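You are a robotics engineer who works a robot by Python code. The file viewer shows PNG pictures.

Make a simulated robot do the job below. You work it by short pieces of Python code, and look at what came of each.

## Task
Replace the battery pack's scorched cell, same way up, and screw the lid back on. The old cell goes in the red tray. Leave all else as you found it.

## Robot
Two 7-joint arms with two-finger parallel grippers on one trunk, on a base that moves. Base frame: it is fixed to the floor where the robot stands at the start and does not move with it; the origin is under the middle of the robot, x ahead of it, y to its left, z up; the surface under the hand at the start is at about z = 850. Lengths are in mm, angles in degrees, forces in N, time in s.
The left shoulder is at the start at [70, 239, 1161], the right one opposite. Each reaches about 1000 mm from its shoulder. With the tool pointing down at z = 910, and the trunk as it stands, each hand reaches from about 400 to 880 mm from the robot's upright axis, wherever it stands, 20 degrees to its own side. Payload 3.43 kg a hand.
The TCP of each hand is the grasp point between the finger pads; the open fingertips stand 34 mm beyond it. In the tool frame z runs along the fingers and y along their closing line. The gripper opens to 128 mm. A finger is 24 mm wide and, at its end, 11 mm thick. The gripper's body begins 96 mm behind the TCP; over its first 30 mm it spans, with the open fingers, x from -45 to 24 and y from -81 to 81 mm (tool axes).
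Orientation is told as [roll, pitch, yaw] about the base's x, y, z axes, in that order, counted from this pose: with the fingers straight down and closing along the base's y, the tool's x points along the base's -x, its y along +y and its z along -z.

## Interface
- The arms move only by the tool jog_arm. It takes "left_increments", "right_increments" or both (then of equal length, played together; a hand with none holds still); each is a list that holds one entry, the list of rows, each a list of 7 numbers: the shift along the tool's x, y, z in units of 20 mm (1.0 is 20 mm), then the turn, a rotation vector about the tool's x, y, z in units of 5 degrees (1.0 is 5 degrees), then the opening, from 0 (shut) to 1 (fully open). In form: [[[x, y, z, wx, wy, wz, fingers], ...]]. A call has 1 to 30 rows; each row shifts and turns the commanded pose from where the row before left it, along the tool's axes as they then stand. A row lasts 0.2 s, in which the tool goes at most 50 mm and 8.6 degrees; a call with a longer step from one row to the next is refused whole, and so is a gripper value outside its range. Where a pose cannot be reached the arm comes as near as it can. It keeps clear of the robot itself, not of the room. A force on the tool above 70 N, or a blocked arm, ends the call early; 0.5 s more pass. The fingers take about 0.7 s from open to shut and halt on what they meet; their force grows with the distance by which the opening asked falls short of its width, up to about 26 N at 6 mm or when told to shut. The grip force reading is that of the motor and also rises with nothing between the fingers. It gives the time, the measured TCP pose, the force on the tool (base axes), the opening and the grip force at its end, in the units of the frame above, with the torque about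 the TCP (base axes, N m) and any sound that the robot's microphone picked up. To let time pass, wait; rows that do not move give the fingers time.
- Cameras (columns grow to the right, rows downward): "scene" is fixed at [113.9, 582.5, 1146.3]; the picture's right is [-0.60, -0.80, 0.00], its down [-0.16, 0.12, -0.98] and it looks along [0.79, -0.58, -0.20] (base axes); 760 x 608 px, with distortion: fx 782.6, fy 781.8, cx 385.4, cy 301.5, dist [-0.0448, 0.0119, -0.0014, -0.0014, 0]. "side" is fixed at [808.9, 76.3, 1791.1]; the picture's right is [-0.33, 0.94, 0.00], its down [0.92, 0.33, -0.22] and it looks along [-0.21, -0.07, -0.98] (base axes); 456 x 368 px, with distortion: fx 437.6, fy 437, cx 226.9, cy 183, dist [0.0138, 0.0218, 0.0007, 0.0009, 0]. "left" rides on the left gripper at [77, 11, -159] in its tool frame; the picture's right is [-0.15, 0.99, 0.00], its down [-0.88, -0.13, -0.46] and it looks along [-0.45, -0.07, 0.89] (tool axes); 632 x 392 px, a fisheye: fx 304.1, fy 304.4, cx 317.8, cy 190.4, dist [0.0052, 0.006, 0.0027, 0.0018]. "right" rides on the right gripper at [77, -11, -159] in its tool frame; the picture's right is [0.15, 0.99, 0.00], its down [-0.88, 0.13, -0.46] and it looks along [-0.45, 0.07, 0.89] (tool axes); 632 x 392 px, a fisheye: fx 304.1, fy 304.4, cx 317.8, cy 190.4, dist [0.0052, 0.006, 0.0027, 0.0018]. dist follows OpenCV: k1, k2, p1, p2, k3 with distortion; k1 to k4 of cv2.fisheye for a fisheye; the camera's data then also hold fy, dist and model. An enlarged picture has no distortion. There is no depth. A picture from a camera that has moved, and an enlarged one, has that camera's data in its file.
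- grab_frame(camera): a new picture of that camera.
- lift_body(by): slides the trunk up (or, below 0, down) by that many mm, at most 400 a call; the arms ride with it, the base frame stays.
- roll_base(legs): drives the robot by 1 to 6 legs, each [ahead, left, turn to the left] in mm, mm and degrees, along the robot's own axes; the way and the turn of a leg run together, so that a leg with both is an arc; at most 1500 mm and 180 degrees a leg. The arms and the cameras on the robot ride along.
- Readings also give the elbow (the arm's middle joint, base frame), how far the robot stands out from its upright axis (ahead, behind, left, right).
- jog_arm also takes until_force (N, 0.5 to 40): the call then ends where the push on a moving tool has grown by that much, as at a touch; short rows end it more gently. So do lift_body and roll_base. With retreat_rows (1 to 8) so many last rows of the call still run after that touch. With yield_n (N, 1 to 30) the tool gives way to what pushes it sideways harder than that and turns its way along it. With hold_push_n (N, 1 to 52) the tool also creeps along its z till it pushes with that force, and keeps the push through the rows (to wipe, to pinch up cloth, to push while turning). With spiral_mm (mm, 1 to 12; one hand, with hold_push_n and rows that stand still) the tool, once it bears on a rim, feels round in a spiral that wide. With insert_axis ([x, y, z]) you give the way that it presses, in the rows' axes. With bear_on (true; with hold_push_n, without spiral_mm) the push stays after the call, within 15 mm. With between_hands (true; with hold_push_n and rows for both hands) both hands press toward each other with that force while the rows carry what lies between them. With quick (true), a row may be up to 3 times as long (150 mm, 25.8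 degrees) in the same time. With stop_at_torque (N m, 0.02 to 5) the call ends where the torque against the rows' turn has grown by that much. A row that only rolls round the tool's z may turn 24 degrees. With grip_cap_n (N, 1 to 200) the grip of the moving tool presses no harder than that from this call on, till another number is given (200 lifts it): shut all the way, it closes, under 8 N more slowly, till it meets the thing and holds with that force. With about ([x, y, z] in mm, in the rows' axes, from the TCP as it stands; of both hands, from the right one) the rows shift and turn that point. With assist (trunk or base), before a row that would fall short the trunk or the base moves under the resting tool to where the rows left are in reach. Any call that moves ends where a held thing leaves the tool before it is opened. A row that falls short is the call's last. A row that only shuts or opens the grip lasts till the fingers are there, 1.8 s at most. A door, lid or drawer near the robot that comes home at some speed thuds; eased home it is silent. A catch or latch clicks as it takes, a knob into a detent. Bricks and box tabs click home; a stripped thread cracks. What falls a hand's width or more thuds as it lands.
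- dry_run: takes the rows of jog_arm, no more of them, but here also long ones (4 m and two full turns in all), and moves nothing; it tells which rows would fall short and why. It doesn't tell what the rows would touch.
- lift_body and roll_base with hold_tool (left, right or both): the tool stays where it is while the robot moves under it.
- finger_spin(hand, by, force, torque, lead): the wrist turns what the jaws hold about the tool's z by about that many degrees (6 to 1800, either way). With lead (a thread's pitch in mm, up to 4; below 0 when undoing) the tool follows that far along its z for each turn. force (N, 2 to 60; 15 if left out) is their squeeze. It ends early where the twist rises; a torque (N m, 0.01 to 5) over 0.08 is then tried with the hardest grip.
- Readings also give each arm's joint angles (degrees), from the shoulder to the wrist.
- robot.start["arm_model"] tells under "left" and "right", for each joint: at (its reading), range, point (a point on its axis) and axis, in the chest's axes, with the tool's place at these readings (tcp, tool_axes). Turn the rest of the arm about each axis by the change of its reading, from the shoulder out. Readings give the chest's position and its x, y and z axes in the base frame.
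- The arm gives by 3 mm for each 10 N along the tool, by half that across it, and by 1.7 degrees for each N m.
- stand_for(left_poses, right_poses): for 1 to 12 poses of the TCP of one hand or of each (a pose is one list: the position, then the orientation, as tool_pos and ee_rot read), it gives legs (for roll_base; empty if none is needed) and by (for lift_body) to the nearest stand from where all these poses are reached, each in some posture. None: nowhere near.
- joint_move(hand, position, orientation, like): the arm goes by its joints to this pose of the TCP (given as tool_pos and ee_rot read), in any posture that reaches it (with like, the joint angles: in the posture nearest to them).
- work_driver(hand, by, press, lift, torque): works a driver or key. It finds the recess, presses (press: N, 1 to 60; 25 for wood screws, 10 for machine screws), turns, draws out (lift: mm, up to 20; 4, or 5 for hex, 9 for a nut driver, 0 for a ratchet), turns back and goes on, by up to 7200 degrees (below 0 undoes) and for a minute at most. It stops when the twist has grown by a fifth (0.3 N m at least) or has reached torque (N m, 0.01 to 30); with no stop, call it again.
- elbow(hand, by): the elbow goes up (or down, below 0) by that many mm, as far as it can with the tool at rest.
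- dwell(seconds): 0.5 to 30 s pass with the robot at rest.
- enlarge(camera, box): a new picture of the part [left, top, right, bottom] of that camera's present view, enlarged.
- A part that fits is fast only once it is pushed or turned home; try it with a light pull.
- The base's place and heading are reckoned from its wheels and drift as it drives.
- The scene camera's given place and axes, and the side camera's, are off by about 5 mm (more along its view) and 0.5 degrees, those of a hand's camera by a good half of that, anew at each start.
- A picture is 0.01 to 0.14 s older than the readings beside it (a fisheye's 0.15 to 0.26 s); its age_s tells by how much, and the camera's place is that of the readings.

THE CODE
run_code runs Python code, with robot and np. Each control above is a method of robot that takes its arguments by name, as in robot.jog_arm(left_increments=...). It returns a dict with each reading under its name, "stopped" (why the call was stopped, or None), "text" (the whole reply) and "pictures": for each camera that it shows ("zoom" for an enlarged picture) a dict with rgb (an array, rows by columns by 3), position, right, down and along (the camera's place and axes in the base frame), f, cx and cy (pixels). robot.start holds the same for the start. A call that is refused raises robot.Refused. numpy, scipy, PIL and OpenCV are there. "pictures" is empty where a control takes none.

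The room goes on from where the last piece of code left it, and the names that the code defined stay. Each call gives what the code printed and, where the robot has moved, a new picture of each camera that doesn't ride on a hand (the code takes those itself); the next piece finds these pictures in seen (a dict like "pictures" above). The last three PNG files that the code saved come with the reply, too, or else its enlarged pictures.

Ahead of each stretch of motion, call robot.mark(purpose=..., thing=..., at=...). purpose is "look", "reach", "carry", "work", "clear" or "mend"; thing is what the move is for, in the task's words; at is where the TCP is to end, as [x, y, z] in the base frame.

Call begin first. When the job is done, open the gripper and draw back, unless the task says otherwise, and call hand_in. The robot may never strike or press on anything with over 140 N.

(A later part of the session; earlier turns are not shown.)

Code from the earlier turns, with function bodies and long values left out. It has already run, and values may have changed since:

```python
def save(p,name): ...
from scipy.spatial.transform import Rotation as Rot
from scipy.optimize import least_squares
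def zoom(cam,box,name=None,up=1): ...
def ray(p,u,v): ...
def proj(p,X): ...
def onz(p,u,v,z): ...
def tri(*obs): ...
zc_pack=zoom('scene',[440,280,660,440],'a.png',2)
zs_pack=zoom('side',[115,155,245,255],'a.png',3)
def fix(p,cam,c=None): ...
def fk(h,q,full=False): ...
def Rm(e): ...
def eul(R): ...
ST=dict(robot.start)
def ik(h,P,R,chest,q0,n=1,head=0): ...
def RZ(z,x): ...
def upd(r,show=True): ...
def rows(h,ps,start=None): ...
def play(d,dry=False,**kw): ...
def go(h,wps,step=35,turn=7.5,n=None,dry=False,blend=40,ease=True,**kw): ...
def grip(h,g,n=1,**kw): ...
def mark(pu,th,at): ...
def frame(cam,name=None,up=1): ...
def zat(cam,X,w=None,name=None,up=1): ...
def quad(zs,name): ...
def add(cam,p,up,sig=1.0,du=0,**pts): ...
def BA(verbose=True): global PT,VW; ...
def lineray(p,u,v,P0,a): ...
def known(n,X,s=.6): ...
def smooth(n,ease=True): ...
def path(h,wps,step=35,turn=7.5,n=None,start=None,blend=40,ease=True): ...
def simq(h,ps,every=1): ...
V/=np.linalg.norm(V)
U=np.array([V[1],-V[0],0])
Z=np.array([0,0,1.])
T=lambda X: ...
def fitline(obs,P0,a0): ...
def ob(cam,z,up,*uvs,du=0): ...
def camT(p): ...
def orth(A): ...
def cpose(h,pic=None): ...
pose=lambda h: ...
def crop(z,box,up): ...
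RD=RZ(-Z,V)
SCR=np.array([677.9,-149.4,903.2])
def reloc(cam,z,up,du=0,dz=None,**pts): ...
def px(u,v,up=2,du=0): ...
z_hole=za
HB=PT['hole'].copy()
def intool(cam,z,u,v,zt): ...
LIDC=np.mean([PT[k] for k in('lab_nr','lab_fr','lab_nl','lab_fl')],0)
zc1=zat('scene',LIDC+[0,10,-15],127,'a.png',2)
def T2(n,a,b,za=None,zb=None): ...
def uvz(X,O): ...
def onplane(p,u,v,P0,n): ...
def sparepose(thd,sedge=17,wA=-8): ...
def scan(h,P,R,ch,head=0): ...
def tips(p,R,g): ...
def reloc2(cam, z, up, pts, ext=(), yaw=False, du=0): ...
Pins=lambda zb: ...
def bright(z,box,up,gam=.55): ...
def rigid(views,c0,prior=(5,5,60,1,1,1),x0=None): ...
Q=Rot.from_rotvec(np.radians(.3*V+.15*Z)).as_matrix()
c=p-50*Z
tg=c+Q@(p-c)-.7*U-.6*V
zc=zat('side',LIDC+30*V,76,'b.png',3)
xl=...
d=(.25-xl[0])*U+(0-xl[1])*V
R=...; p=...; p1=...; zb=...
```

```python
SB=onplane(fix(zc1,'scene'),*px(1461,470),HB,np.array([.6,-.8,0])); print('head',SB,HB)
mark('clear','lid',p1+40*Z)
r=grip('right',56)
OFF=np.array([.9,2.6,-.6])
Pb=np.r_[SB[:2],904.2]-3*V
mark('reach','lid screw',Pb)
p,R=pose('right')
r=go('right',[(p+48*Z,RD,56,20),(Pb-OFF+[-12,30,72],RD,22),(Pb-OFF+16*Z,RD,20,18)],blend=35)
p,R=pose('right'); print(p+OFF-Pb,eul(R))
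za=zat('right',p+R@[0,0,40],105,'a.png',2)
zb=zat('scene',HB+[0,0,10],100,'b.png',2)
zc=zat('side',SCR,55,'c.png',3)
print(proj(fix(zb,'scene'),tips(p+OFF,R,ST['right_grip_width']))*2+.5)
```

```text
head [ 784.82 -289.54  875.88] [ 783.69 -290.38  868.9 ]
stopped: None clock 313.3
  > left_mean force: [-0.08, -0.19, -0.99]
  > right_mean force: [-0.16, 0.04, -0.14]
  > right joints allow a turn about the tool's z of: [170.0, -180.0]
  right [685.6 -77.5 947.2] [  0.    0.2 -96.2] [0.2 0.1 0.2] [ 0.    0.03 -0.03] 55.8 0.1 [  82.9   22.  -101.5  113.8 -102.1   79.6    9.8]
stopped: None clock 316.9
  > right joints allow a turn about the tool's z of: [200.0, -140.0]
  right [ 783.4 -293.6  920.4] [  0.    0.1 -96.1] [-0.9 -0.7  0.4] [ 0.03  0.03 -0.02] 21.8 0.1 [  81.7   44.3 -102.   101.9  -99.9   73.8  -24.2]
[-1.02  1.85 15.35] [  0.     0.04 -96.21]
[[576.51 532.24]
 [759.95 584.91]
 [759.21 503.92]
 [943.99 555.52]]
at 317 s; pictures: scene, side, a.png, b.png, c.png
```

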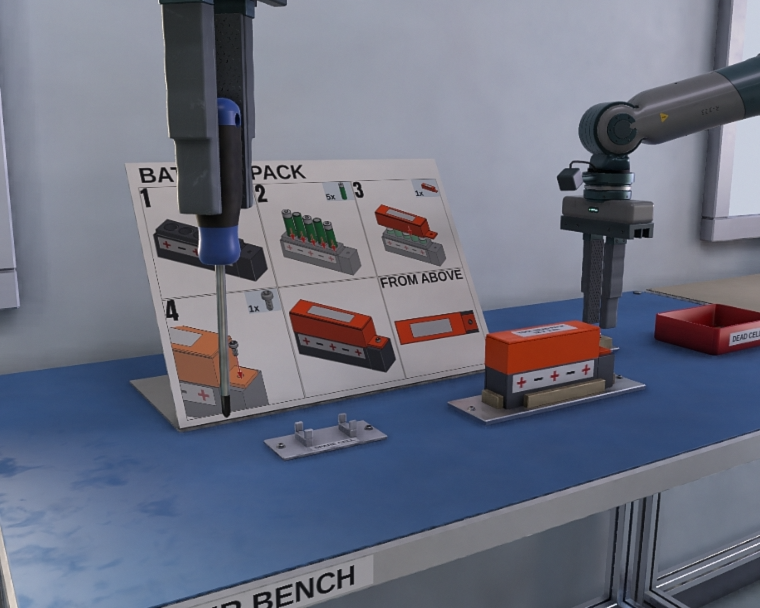

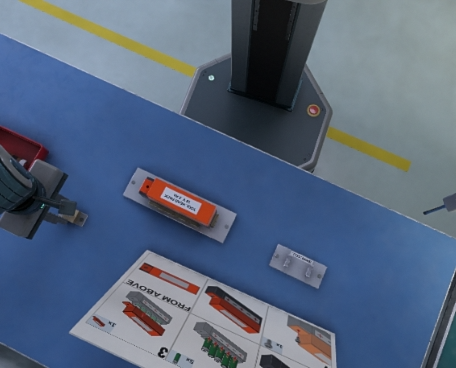

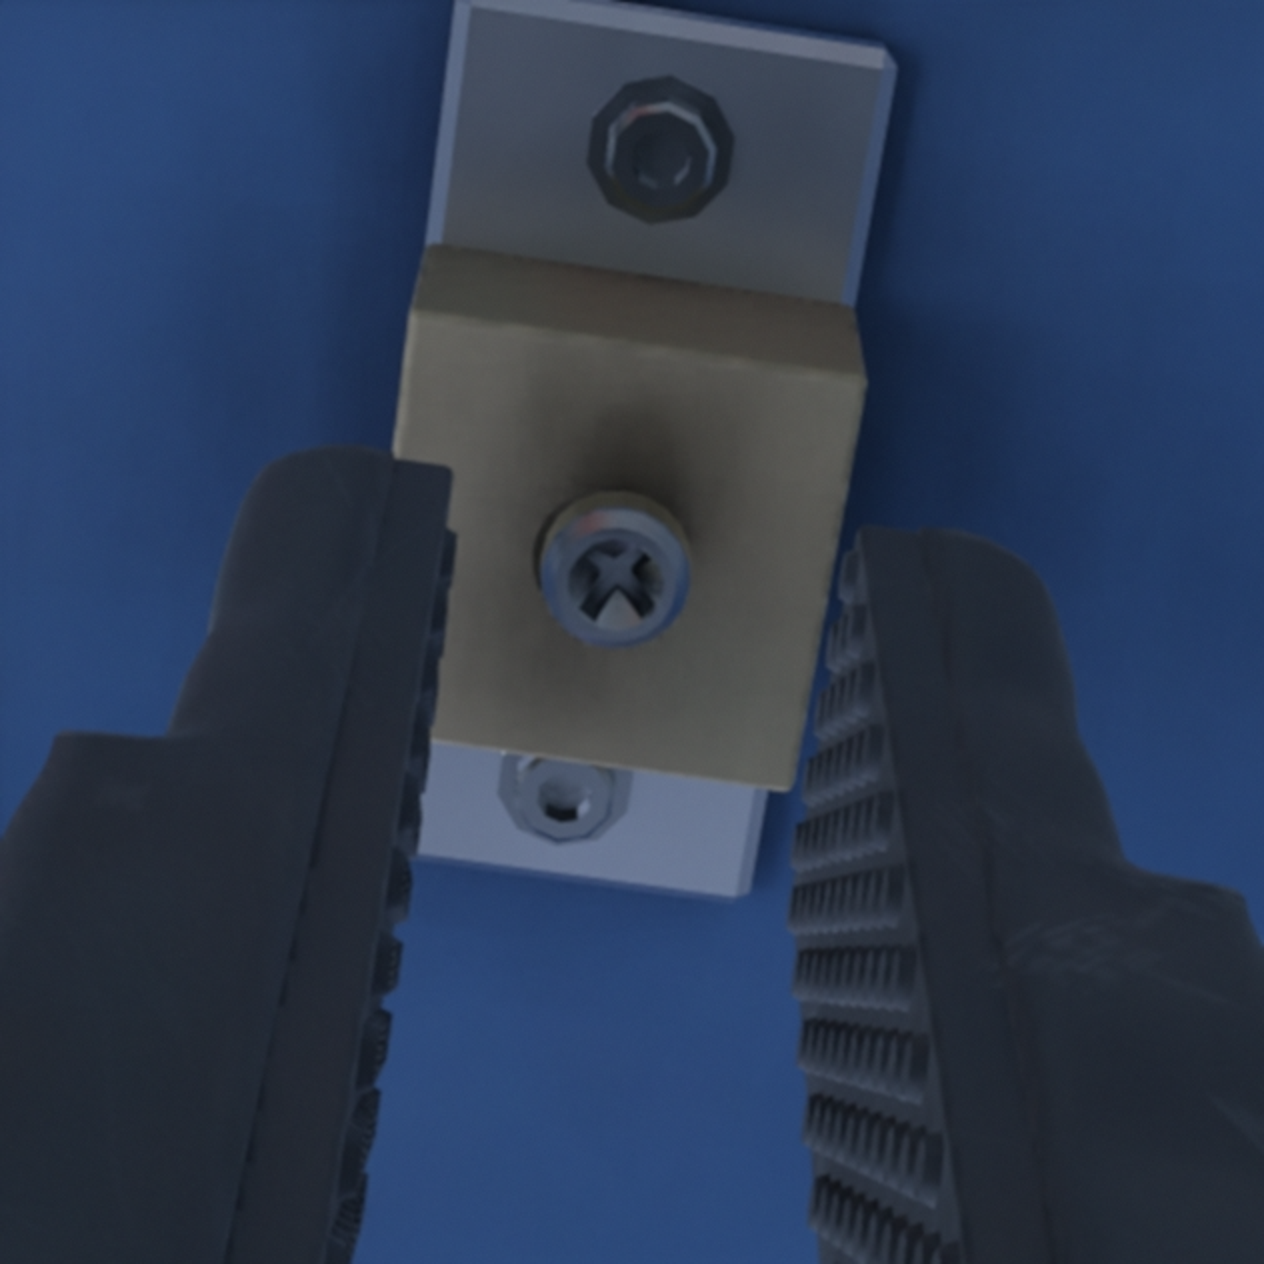

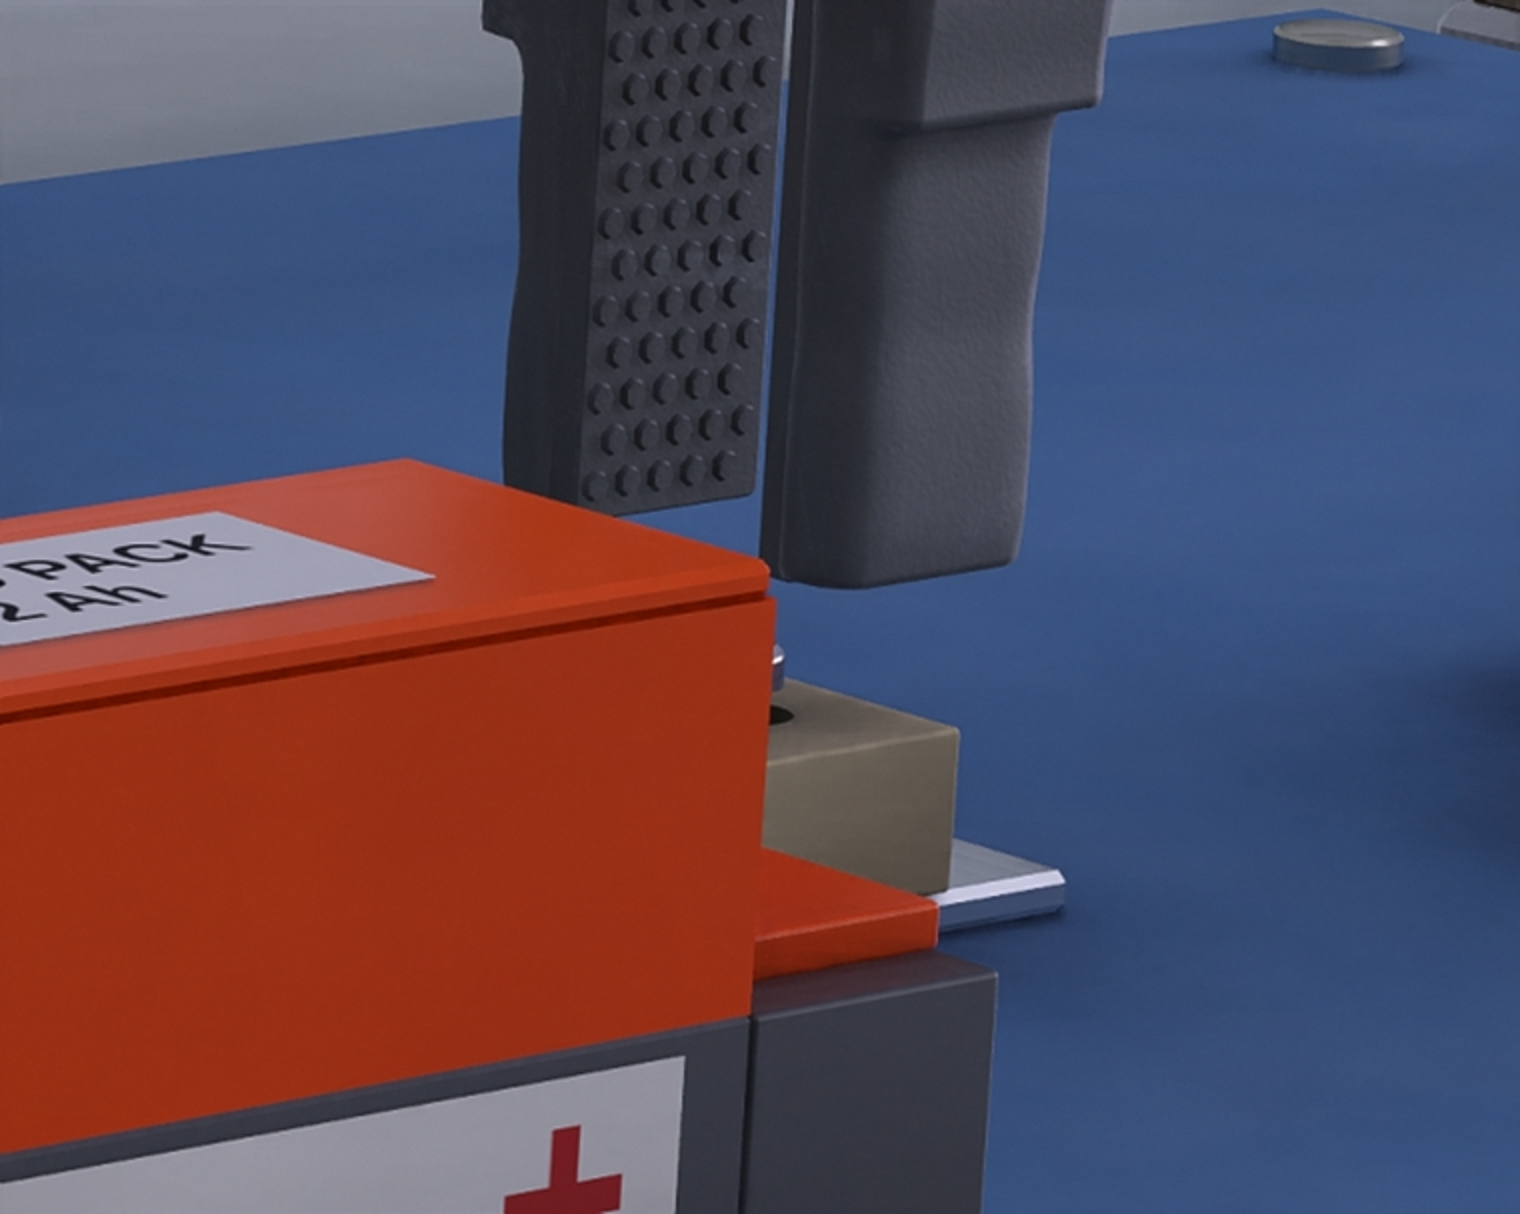

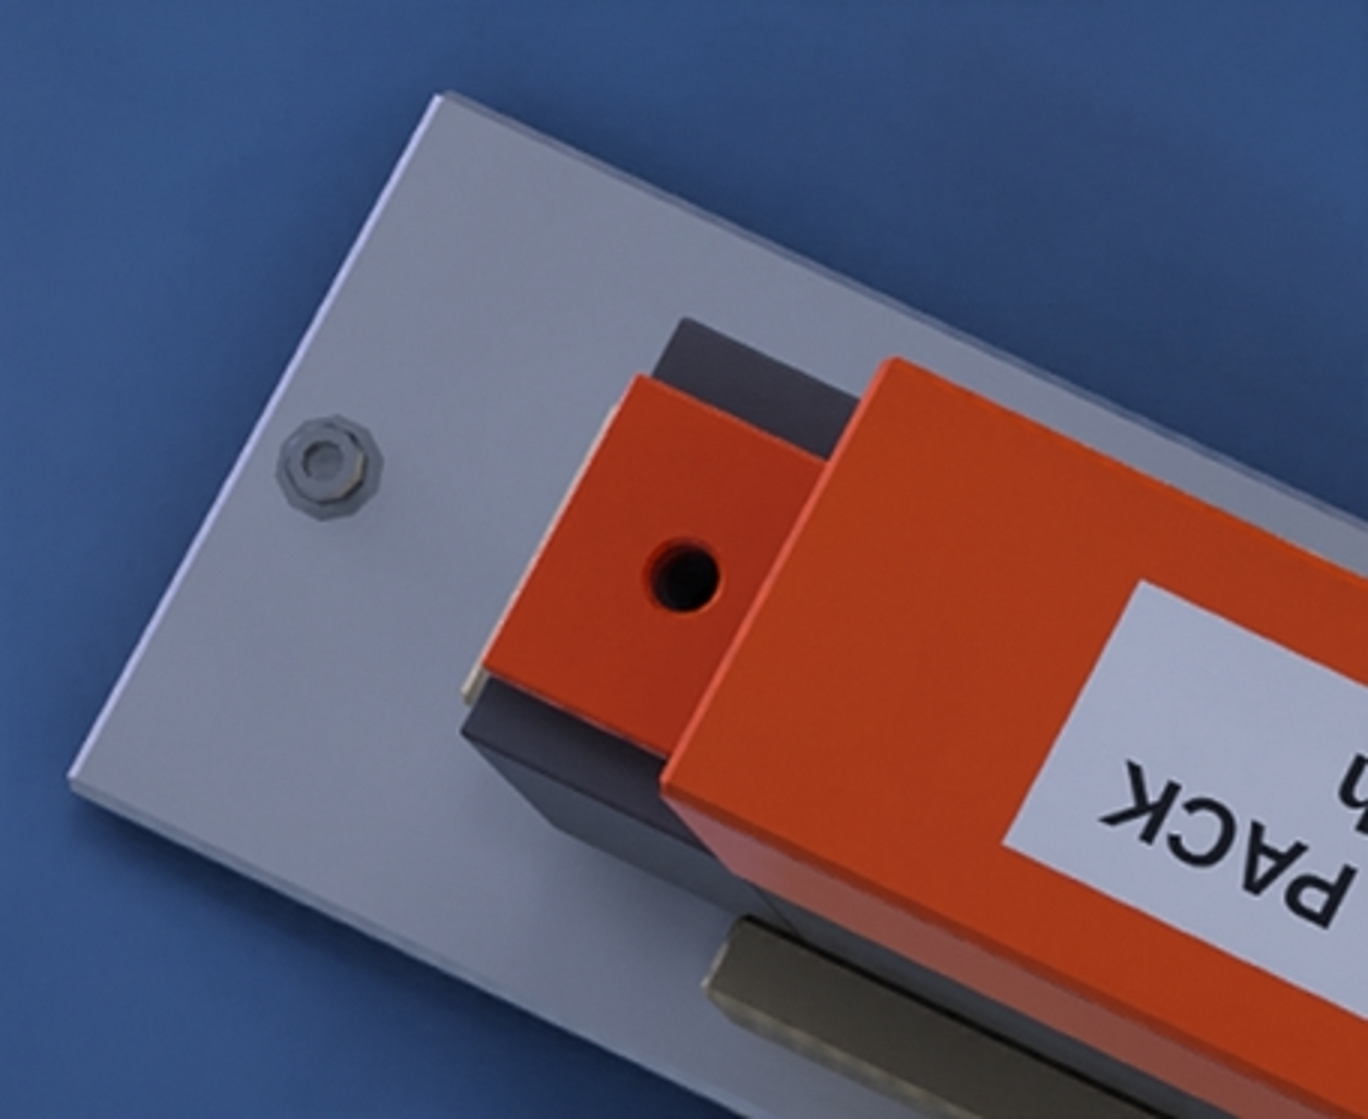

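```python
z_tab=zc
TH=onz(fix(zc,'side'),*px(682,575,3),898.9); print('tab hole',TH,PT['thr'])
hh=intool('right',za,*px(615,586),920.4-875.5)
cs=np.array([intool('right',za,*px(*uv),920.4-868.9) for uv in[(412,312),(867,381),(791,790)]]); bc=(cs[0]+cs[2])/2
print(hh,bc,np.linalg.norm(cs[0]-cs[1]),np.linalg.norm(cs[2]-cs[1]))
d=R@[hh[0]-2.6,hh[1],0]; print(d)
r=go('right',[(p+d-6*Z,RD,18),(p+d-15.8*Z,RD,18)],step=5,until_force=4)
p1,R=pose('right'); print(p1-p)
za=zat('right',p1+R@[0,0,40],105,'a.png',2)
zb=zat('scene',HB+[0,0,10],100,'b.png',1)
```

```text
tab hole [ 678.07 -149.88  898.9 ] [ 677.64 -150.07  895.09]
[ 2.15 -1.33 44.9 ] [ 1.43 -1.76 51.5 ] 27.77780609635763 27.30778273544416
[-1.37 -0.3  -0.  ]
stopped: None clock 318.5
  > right joints allow a turn about the tool's z of: [200.0, -140.0]
  right [ 782.5 -294.4  903.5] [ -0.1   0.1 -96.1] [-0.2  0.5  0.9] [-0.02  0.01  0.  ] 18.4 0.0 [  80.3   43.9 -102.3  100.9 -101.    72.8  -24.4]
[ -0.67  -0.43 -15.64]
at 318 s; pictures: scene, side, a.png, b.png
```

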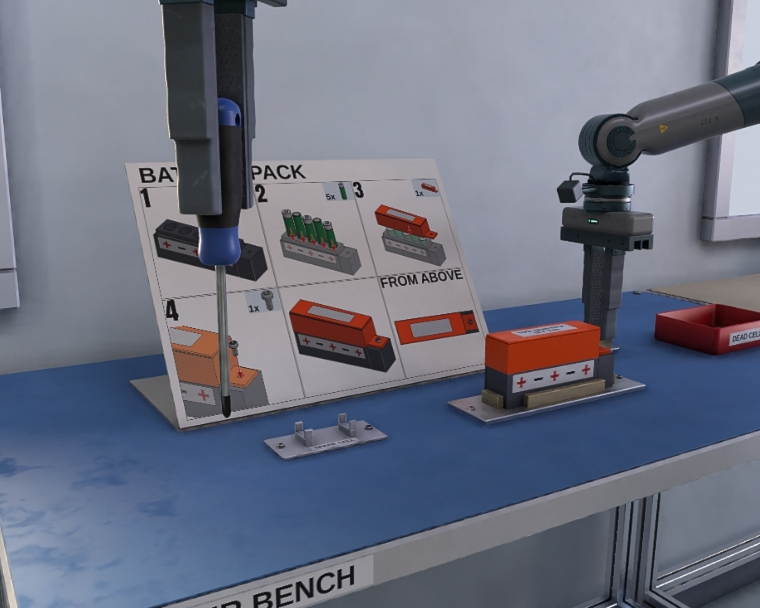

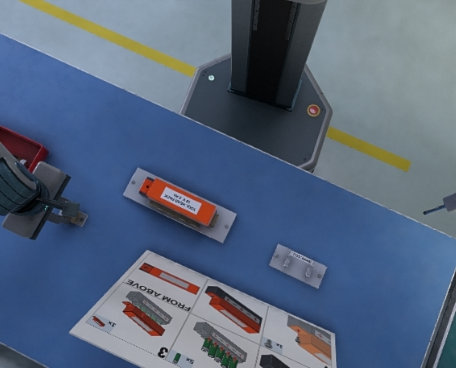

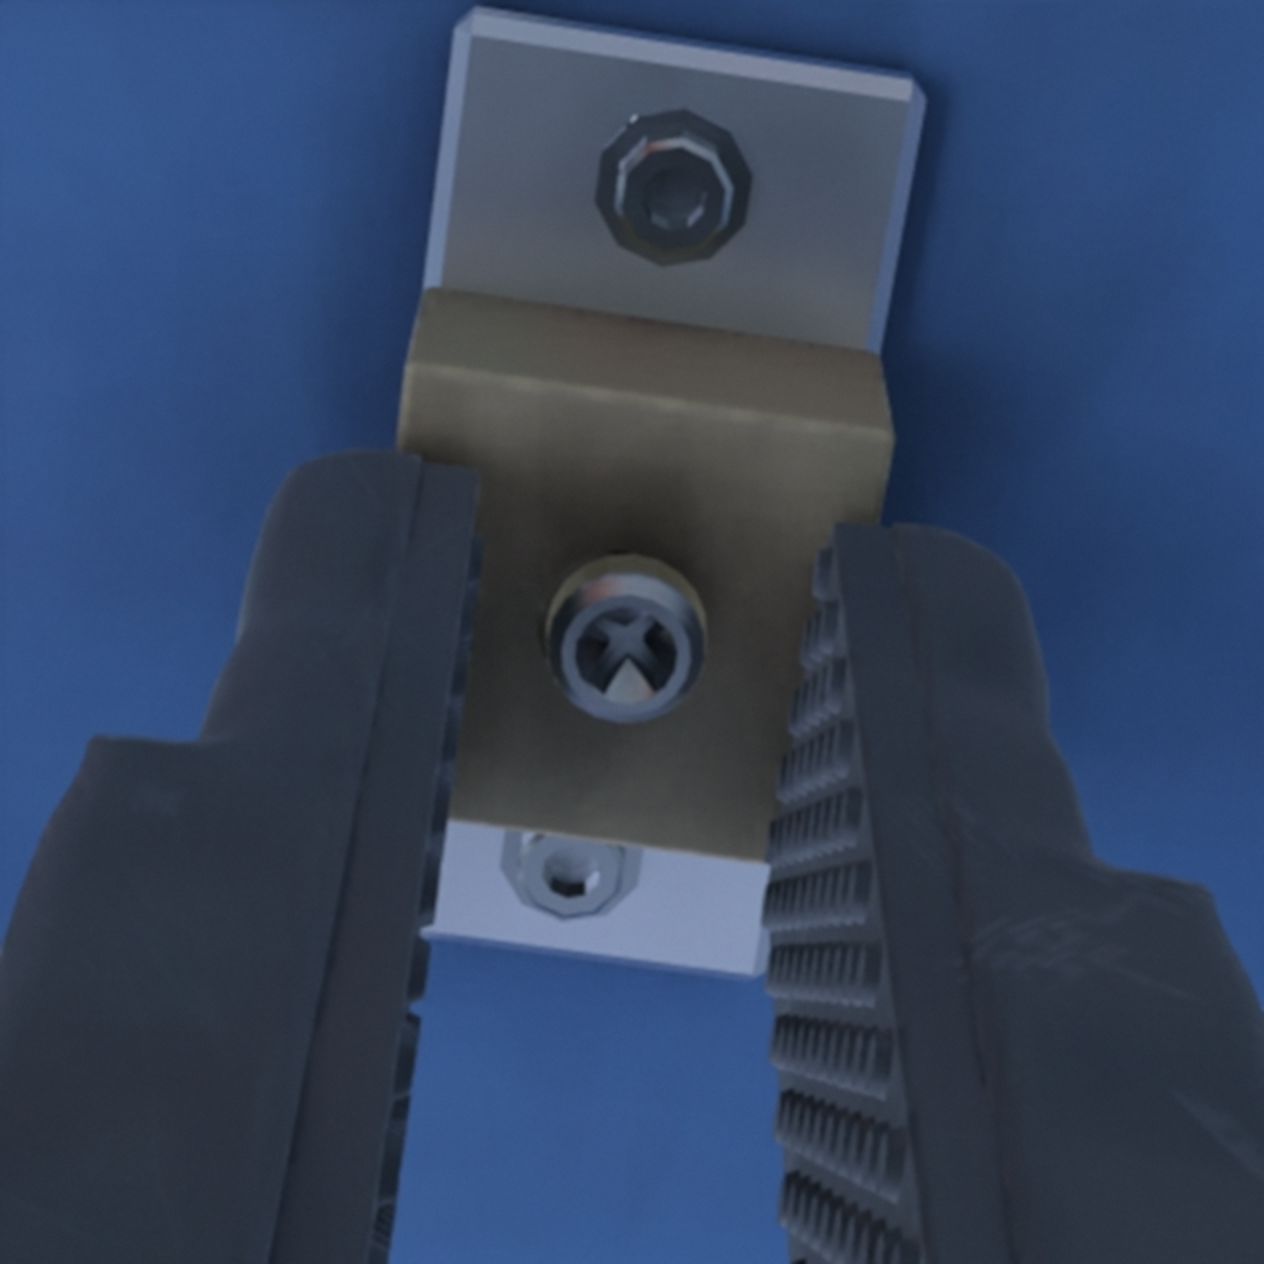

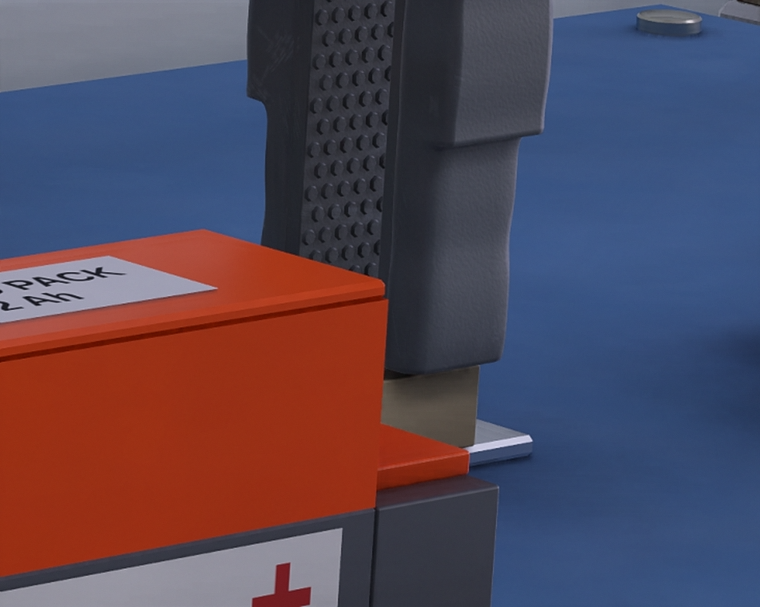

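```python
p,R=pose('right')
r=play({'right':[(p-.6*U,R,18),(p-.6*U,R,0)]},grip_cap_n=14)
if r['right_grip_force']<10 or r['right_grip_width']>10: r=grip('right',0)
if 6.5<r['right_grip_width']<10:
    Ps=np.r_[TH[:2],898.9+44.5]-3.5*V
    mark('carry','lid screw',Ps-7.5*Z)
    p,R=pose('right')
    r=go('right',[(p+14*Z,R,0,6),(p+55*Z,R,0,22),(Ps-OFF+34*Z-12*V,RD,0),(Ps-OFF+6.5*Z-.5*V,RD,0,9)],blend=30)
p,R=pose('right'); print(p+OFF-Ps,eul(R))
za=zat('right',p+R@[6,0,34],130,'a.png',2)
zb=zat('scene',SCR+[0,0,15],127,'b.png',2)
zl=zat('left',SCR+[0,0,15],70,'c.png',2)
print(proj(fix(zb,'scene'),np.array([p+OFF+R@[sx*11.7,-yy,34] for sx in(1,-1) for yy in(4.9,15)]))*2+.5)
```

```text
stopped: None clock 319.3
  > right joints allow a turn about the tool's z of: [200.0, -150.0]
  right [ 782.3 -293.9  903.6] [ -0.3  -0.1 -96.1] [-0.3  0.6 -0.7] [0.01 0.04 0.04] 8.1 14.1 [  80.3   43.9 -102.3  100.9 -101.    72.9  -24.4]
stopped: None clock 322.7
  > right joints allow a turn about the tool's z of: [170.0, -180.0]
  right [ 675.2 -156.4  949.9] [ -0.3  -0.2 -96.1] [-0.4  0.1  0.4] [-0.01  0.01 -0.01] 8.1 13.9 [  82.6   33.1 -101.4  120.6 -103.4   80.1    5.4]
[-1.94  0.29  7.08] [ -0.23  -0.16 -96.08]
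[[748.92 643.7 ]
 [824.32 665.82]
 [918.28 614.64]
 [994.3  636.22]]
at 323 s; pictures: scene, side, a.png, b.png, c.png
```

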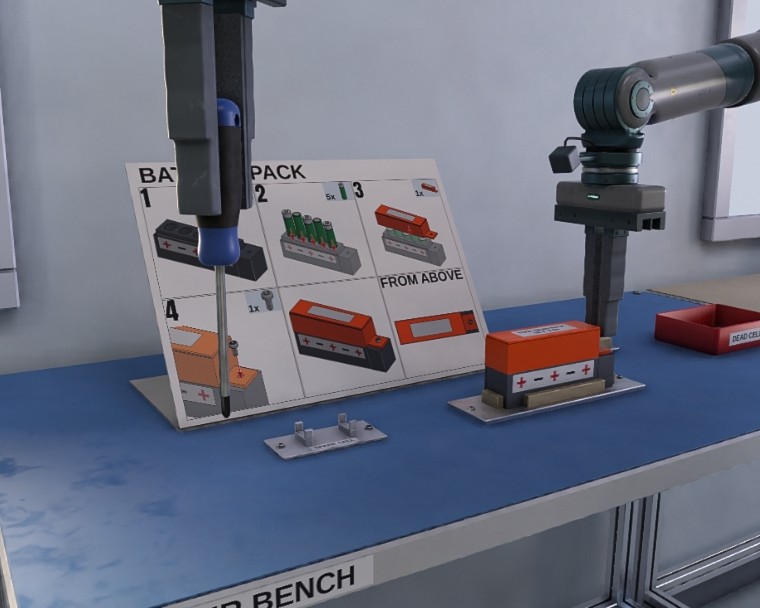

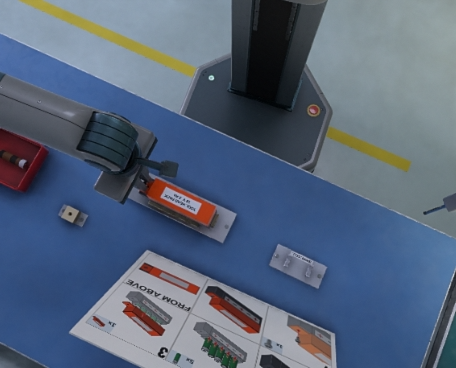

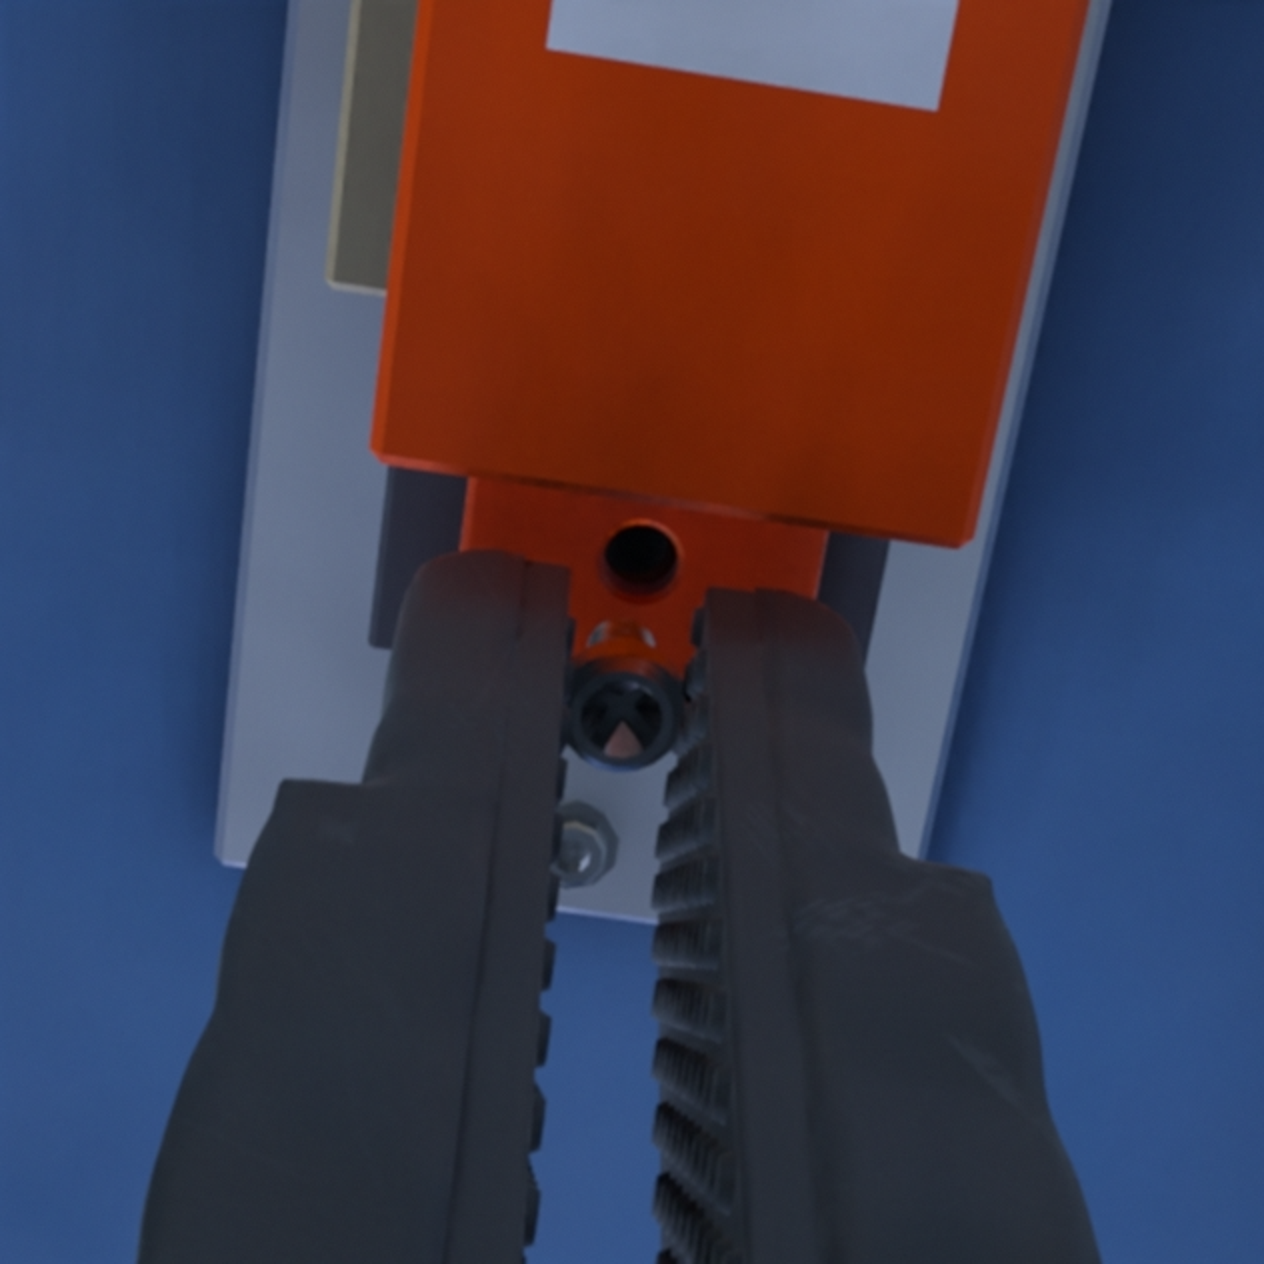

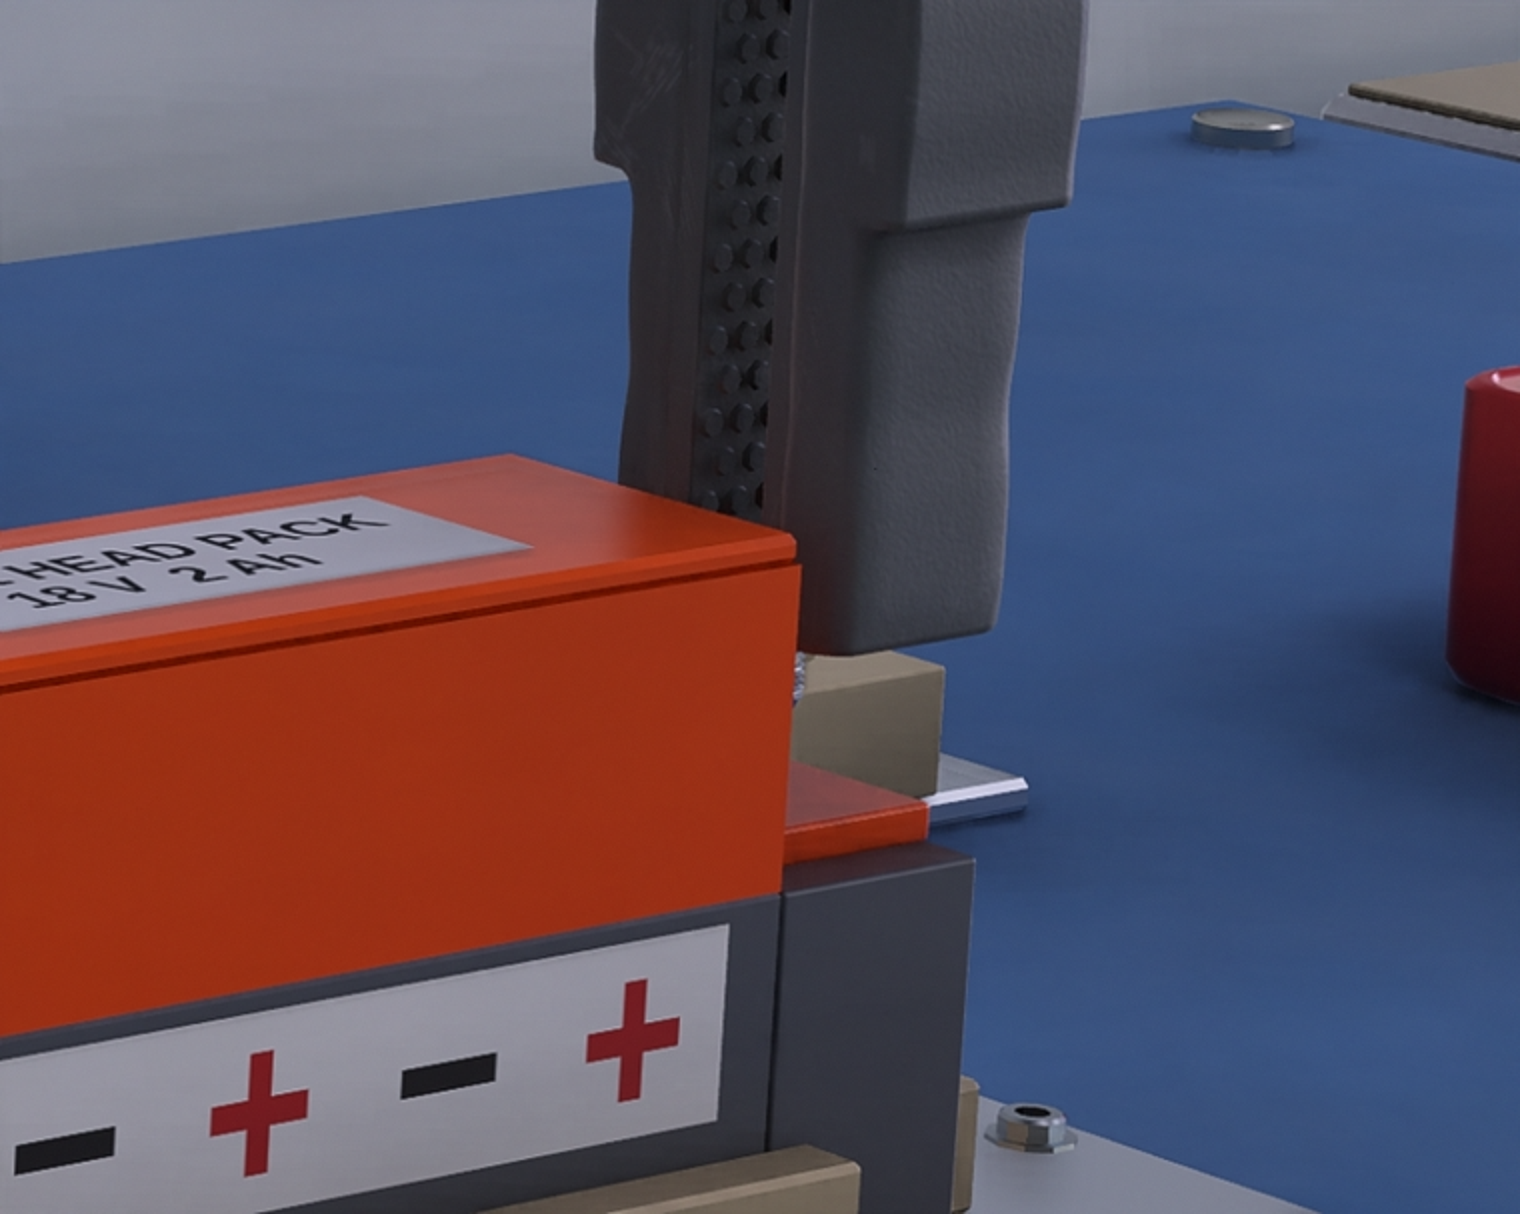

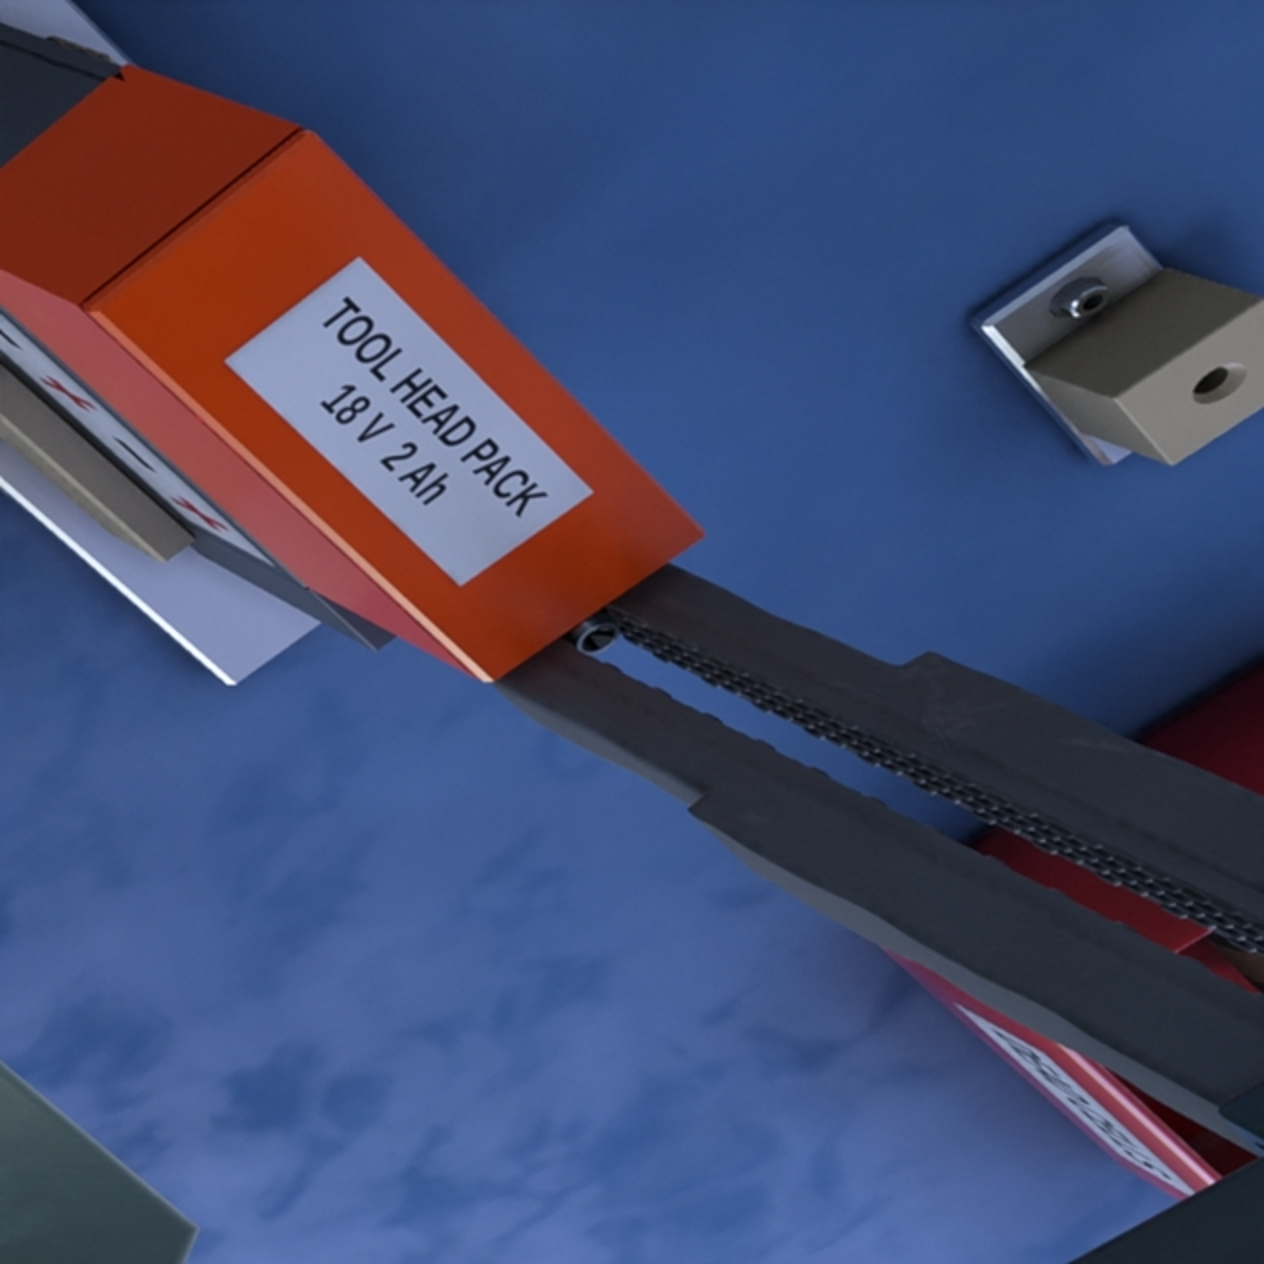

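```python
print('ref',intool('right',z_hole,*px(641,650),29.3),intool('right',z_hole,*px(641,546),43),intool('right',z_hole,*px(638,526),53.7))
hh=intool('right',za,*px(622,722),28.6); te=intool('right',za,*px(621,621),42.3); ho=intool('right',za,*px(641,561),52.4); print(hh,te,ho)
tipx=te[0]-2.4
d=R@[ho[0]-tipx,ho[1]-hh[1],0]; print(d)
if np.linalg.norm(d)<4.5:
    r=play({'right':[(p+d*.6-1.5*Z,R,0),(p+d-4*Z,R,0),(p+d-6.5*Z,R,0)]},until_force=3)
    p1,R=pose('right'); print(p1-p)
    za=zat('right',p1+R@[6,0,34],100,'a.png',2)
    zb=zat('scene',SCR+[0,0,15],127,'b.png',2)
```

```text
ref [ 1.89  0.05 29.3 ] [ 4.65 -0.44 43.  ] [ 2.42 -0.42 53.7 ]
[ 2.74  0.01 28.6 ] [ 5.31 -0.52 42.3 ] [ 6.79  0.77 52.4 ]
[ 1.17  3.79 -0.01]
stopped: None clock 323.7
  > right joints allow a turn about the tool's z of: [170.0, -180.0]
  right [ 676.4 -152.2  944.2] [ -0.3  -0.2 -96.1] [ 0.9 -0.1  0.2] [-0.01  0.02  0.01] 8.1 13.7 [  81.9   32.5 -101.6  119.8 -104.    79.8    5.4]
[ 2.38  2.14 -6.72]
at 324 s; pictures: scene, side, a.png, b.png
```

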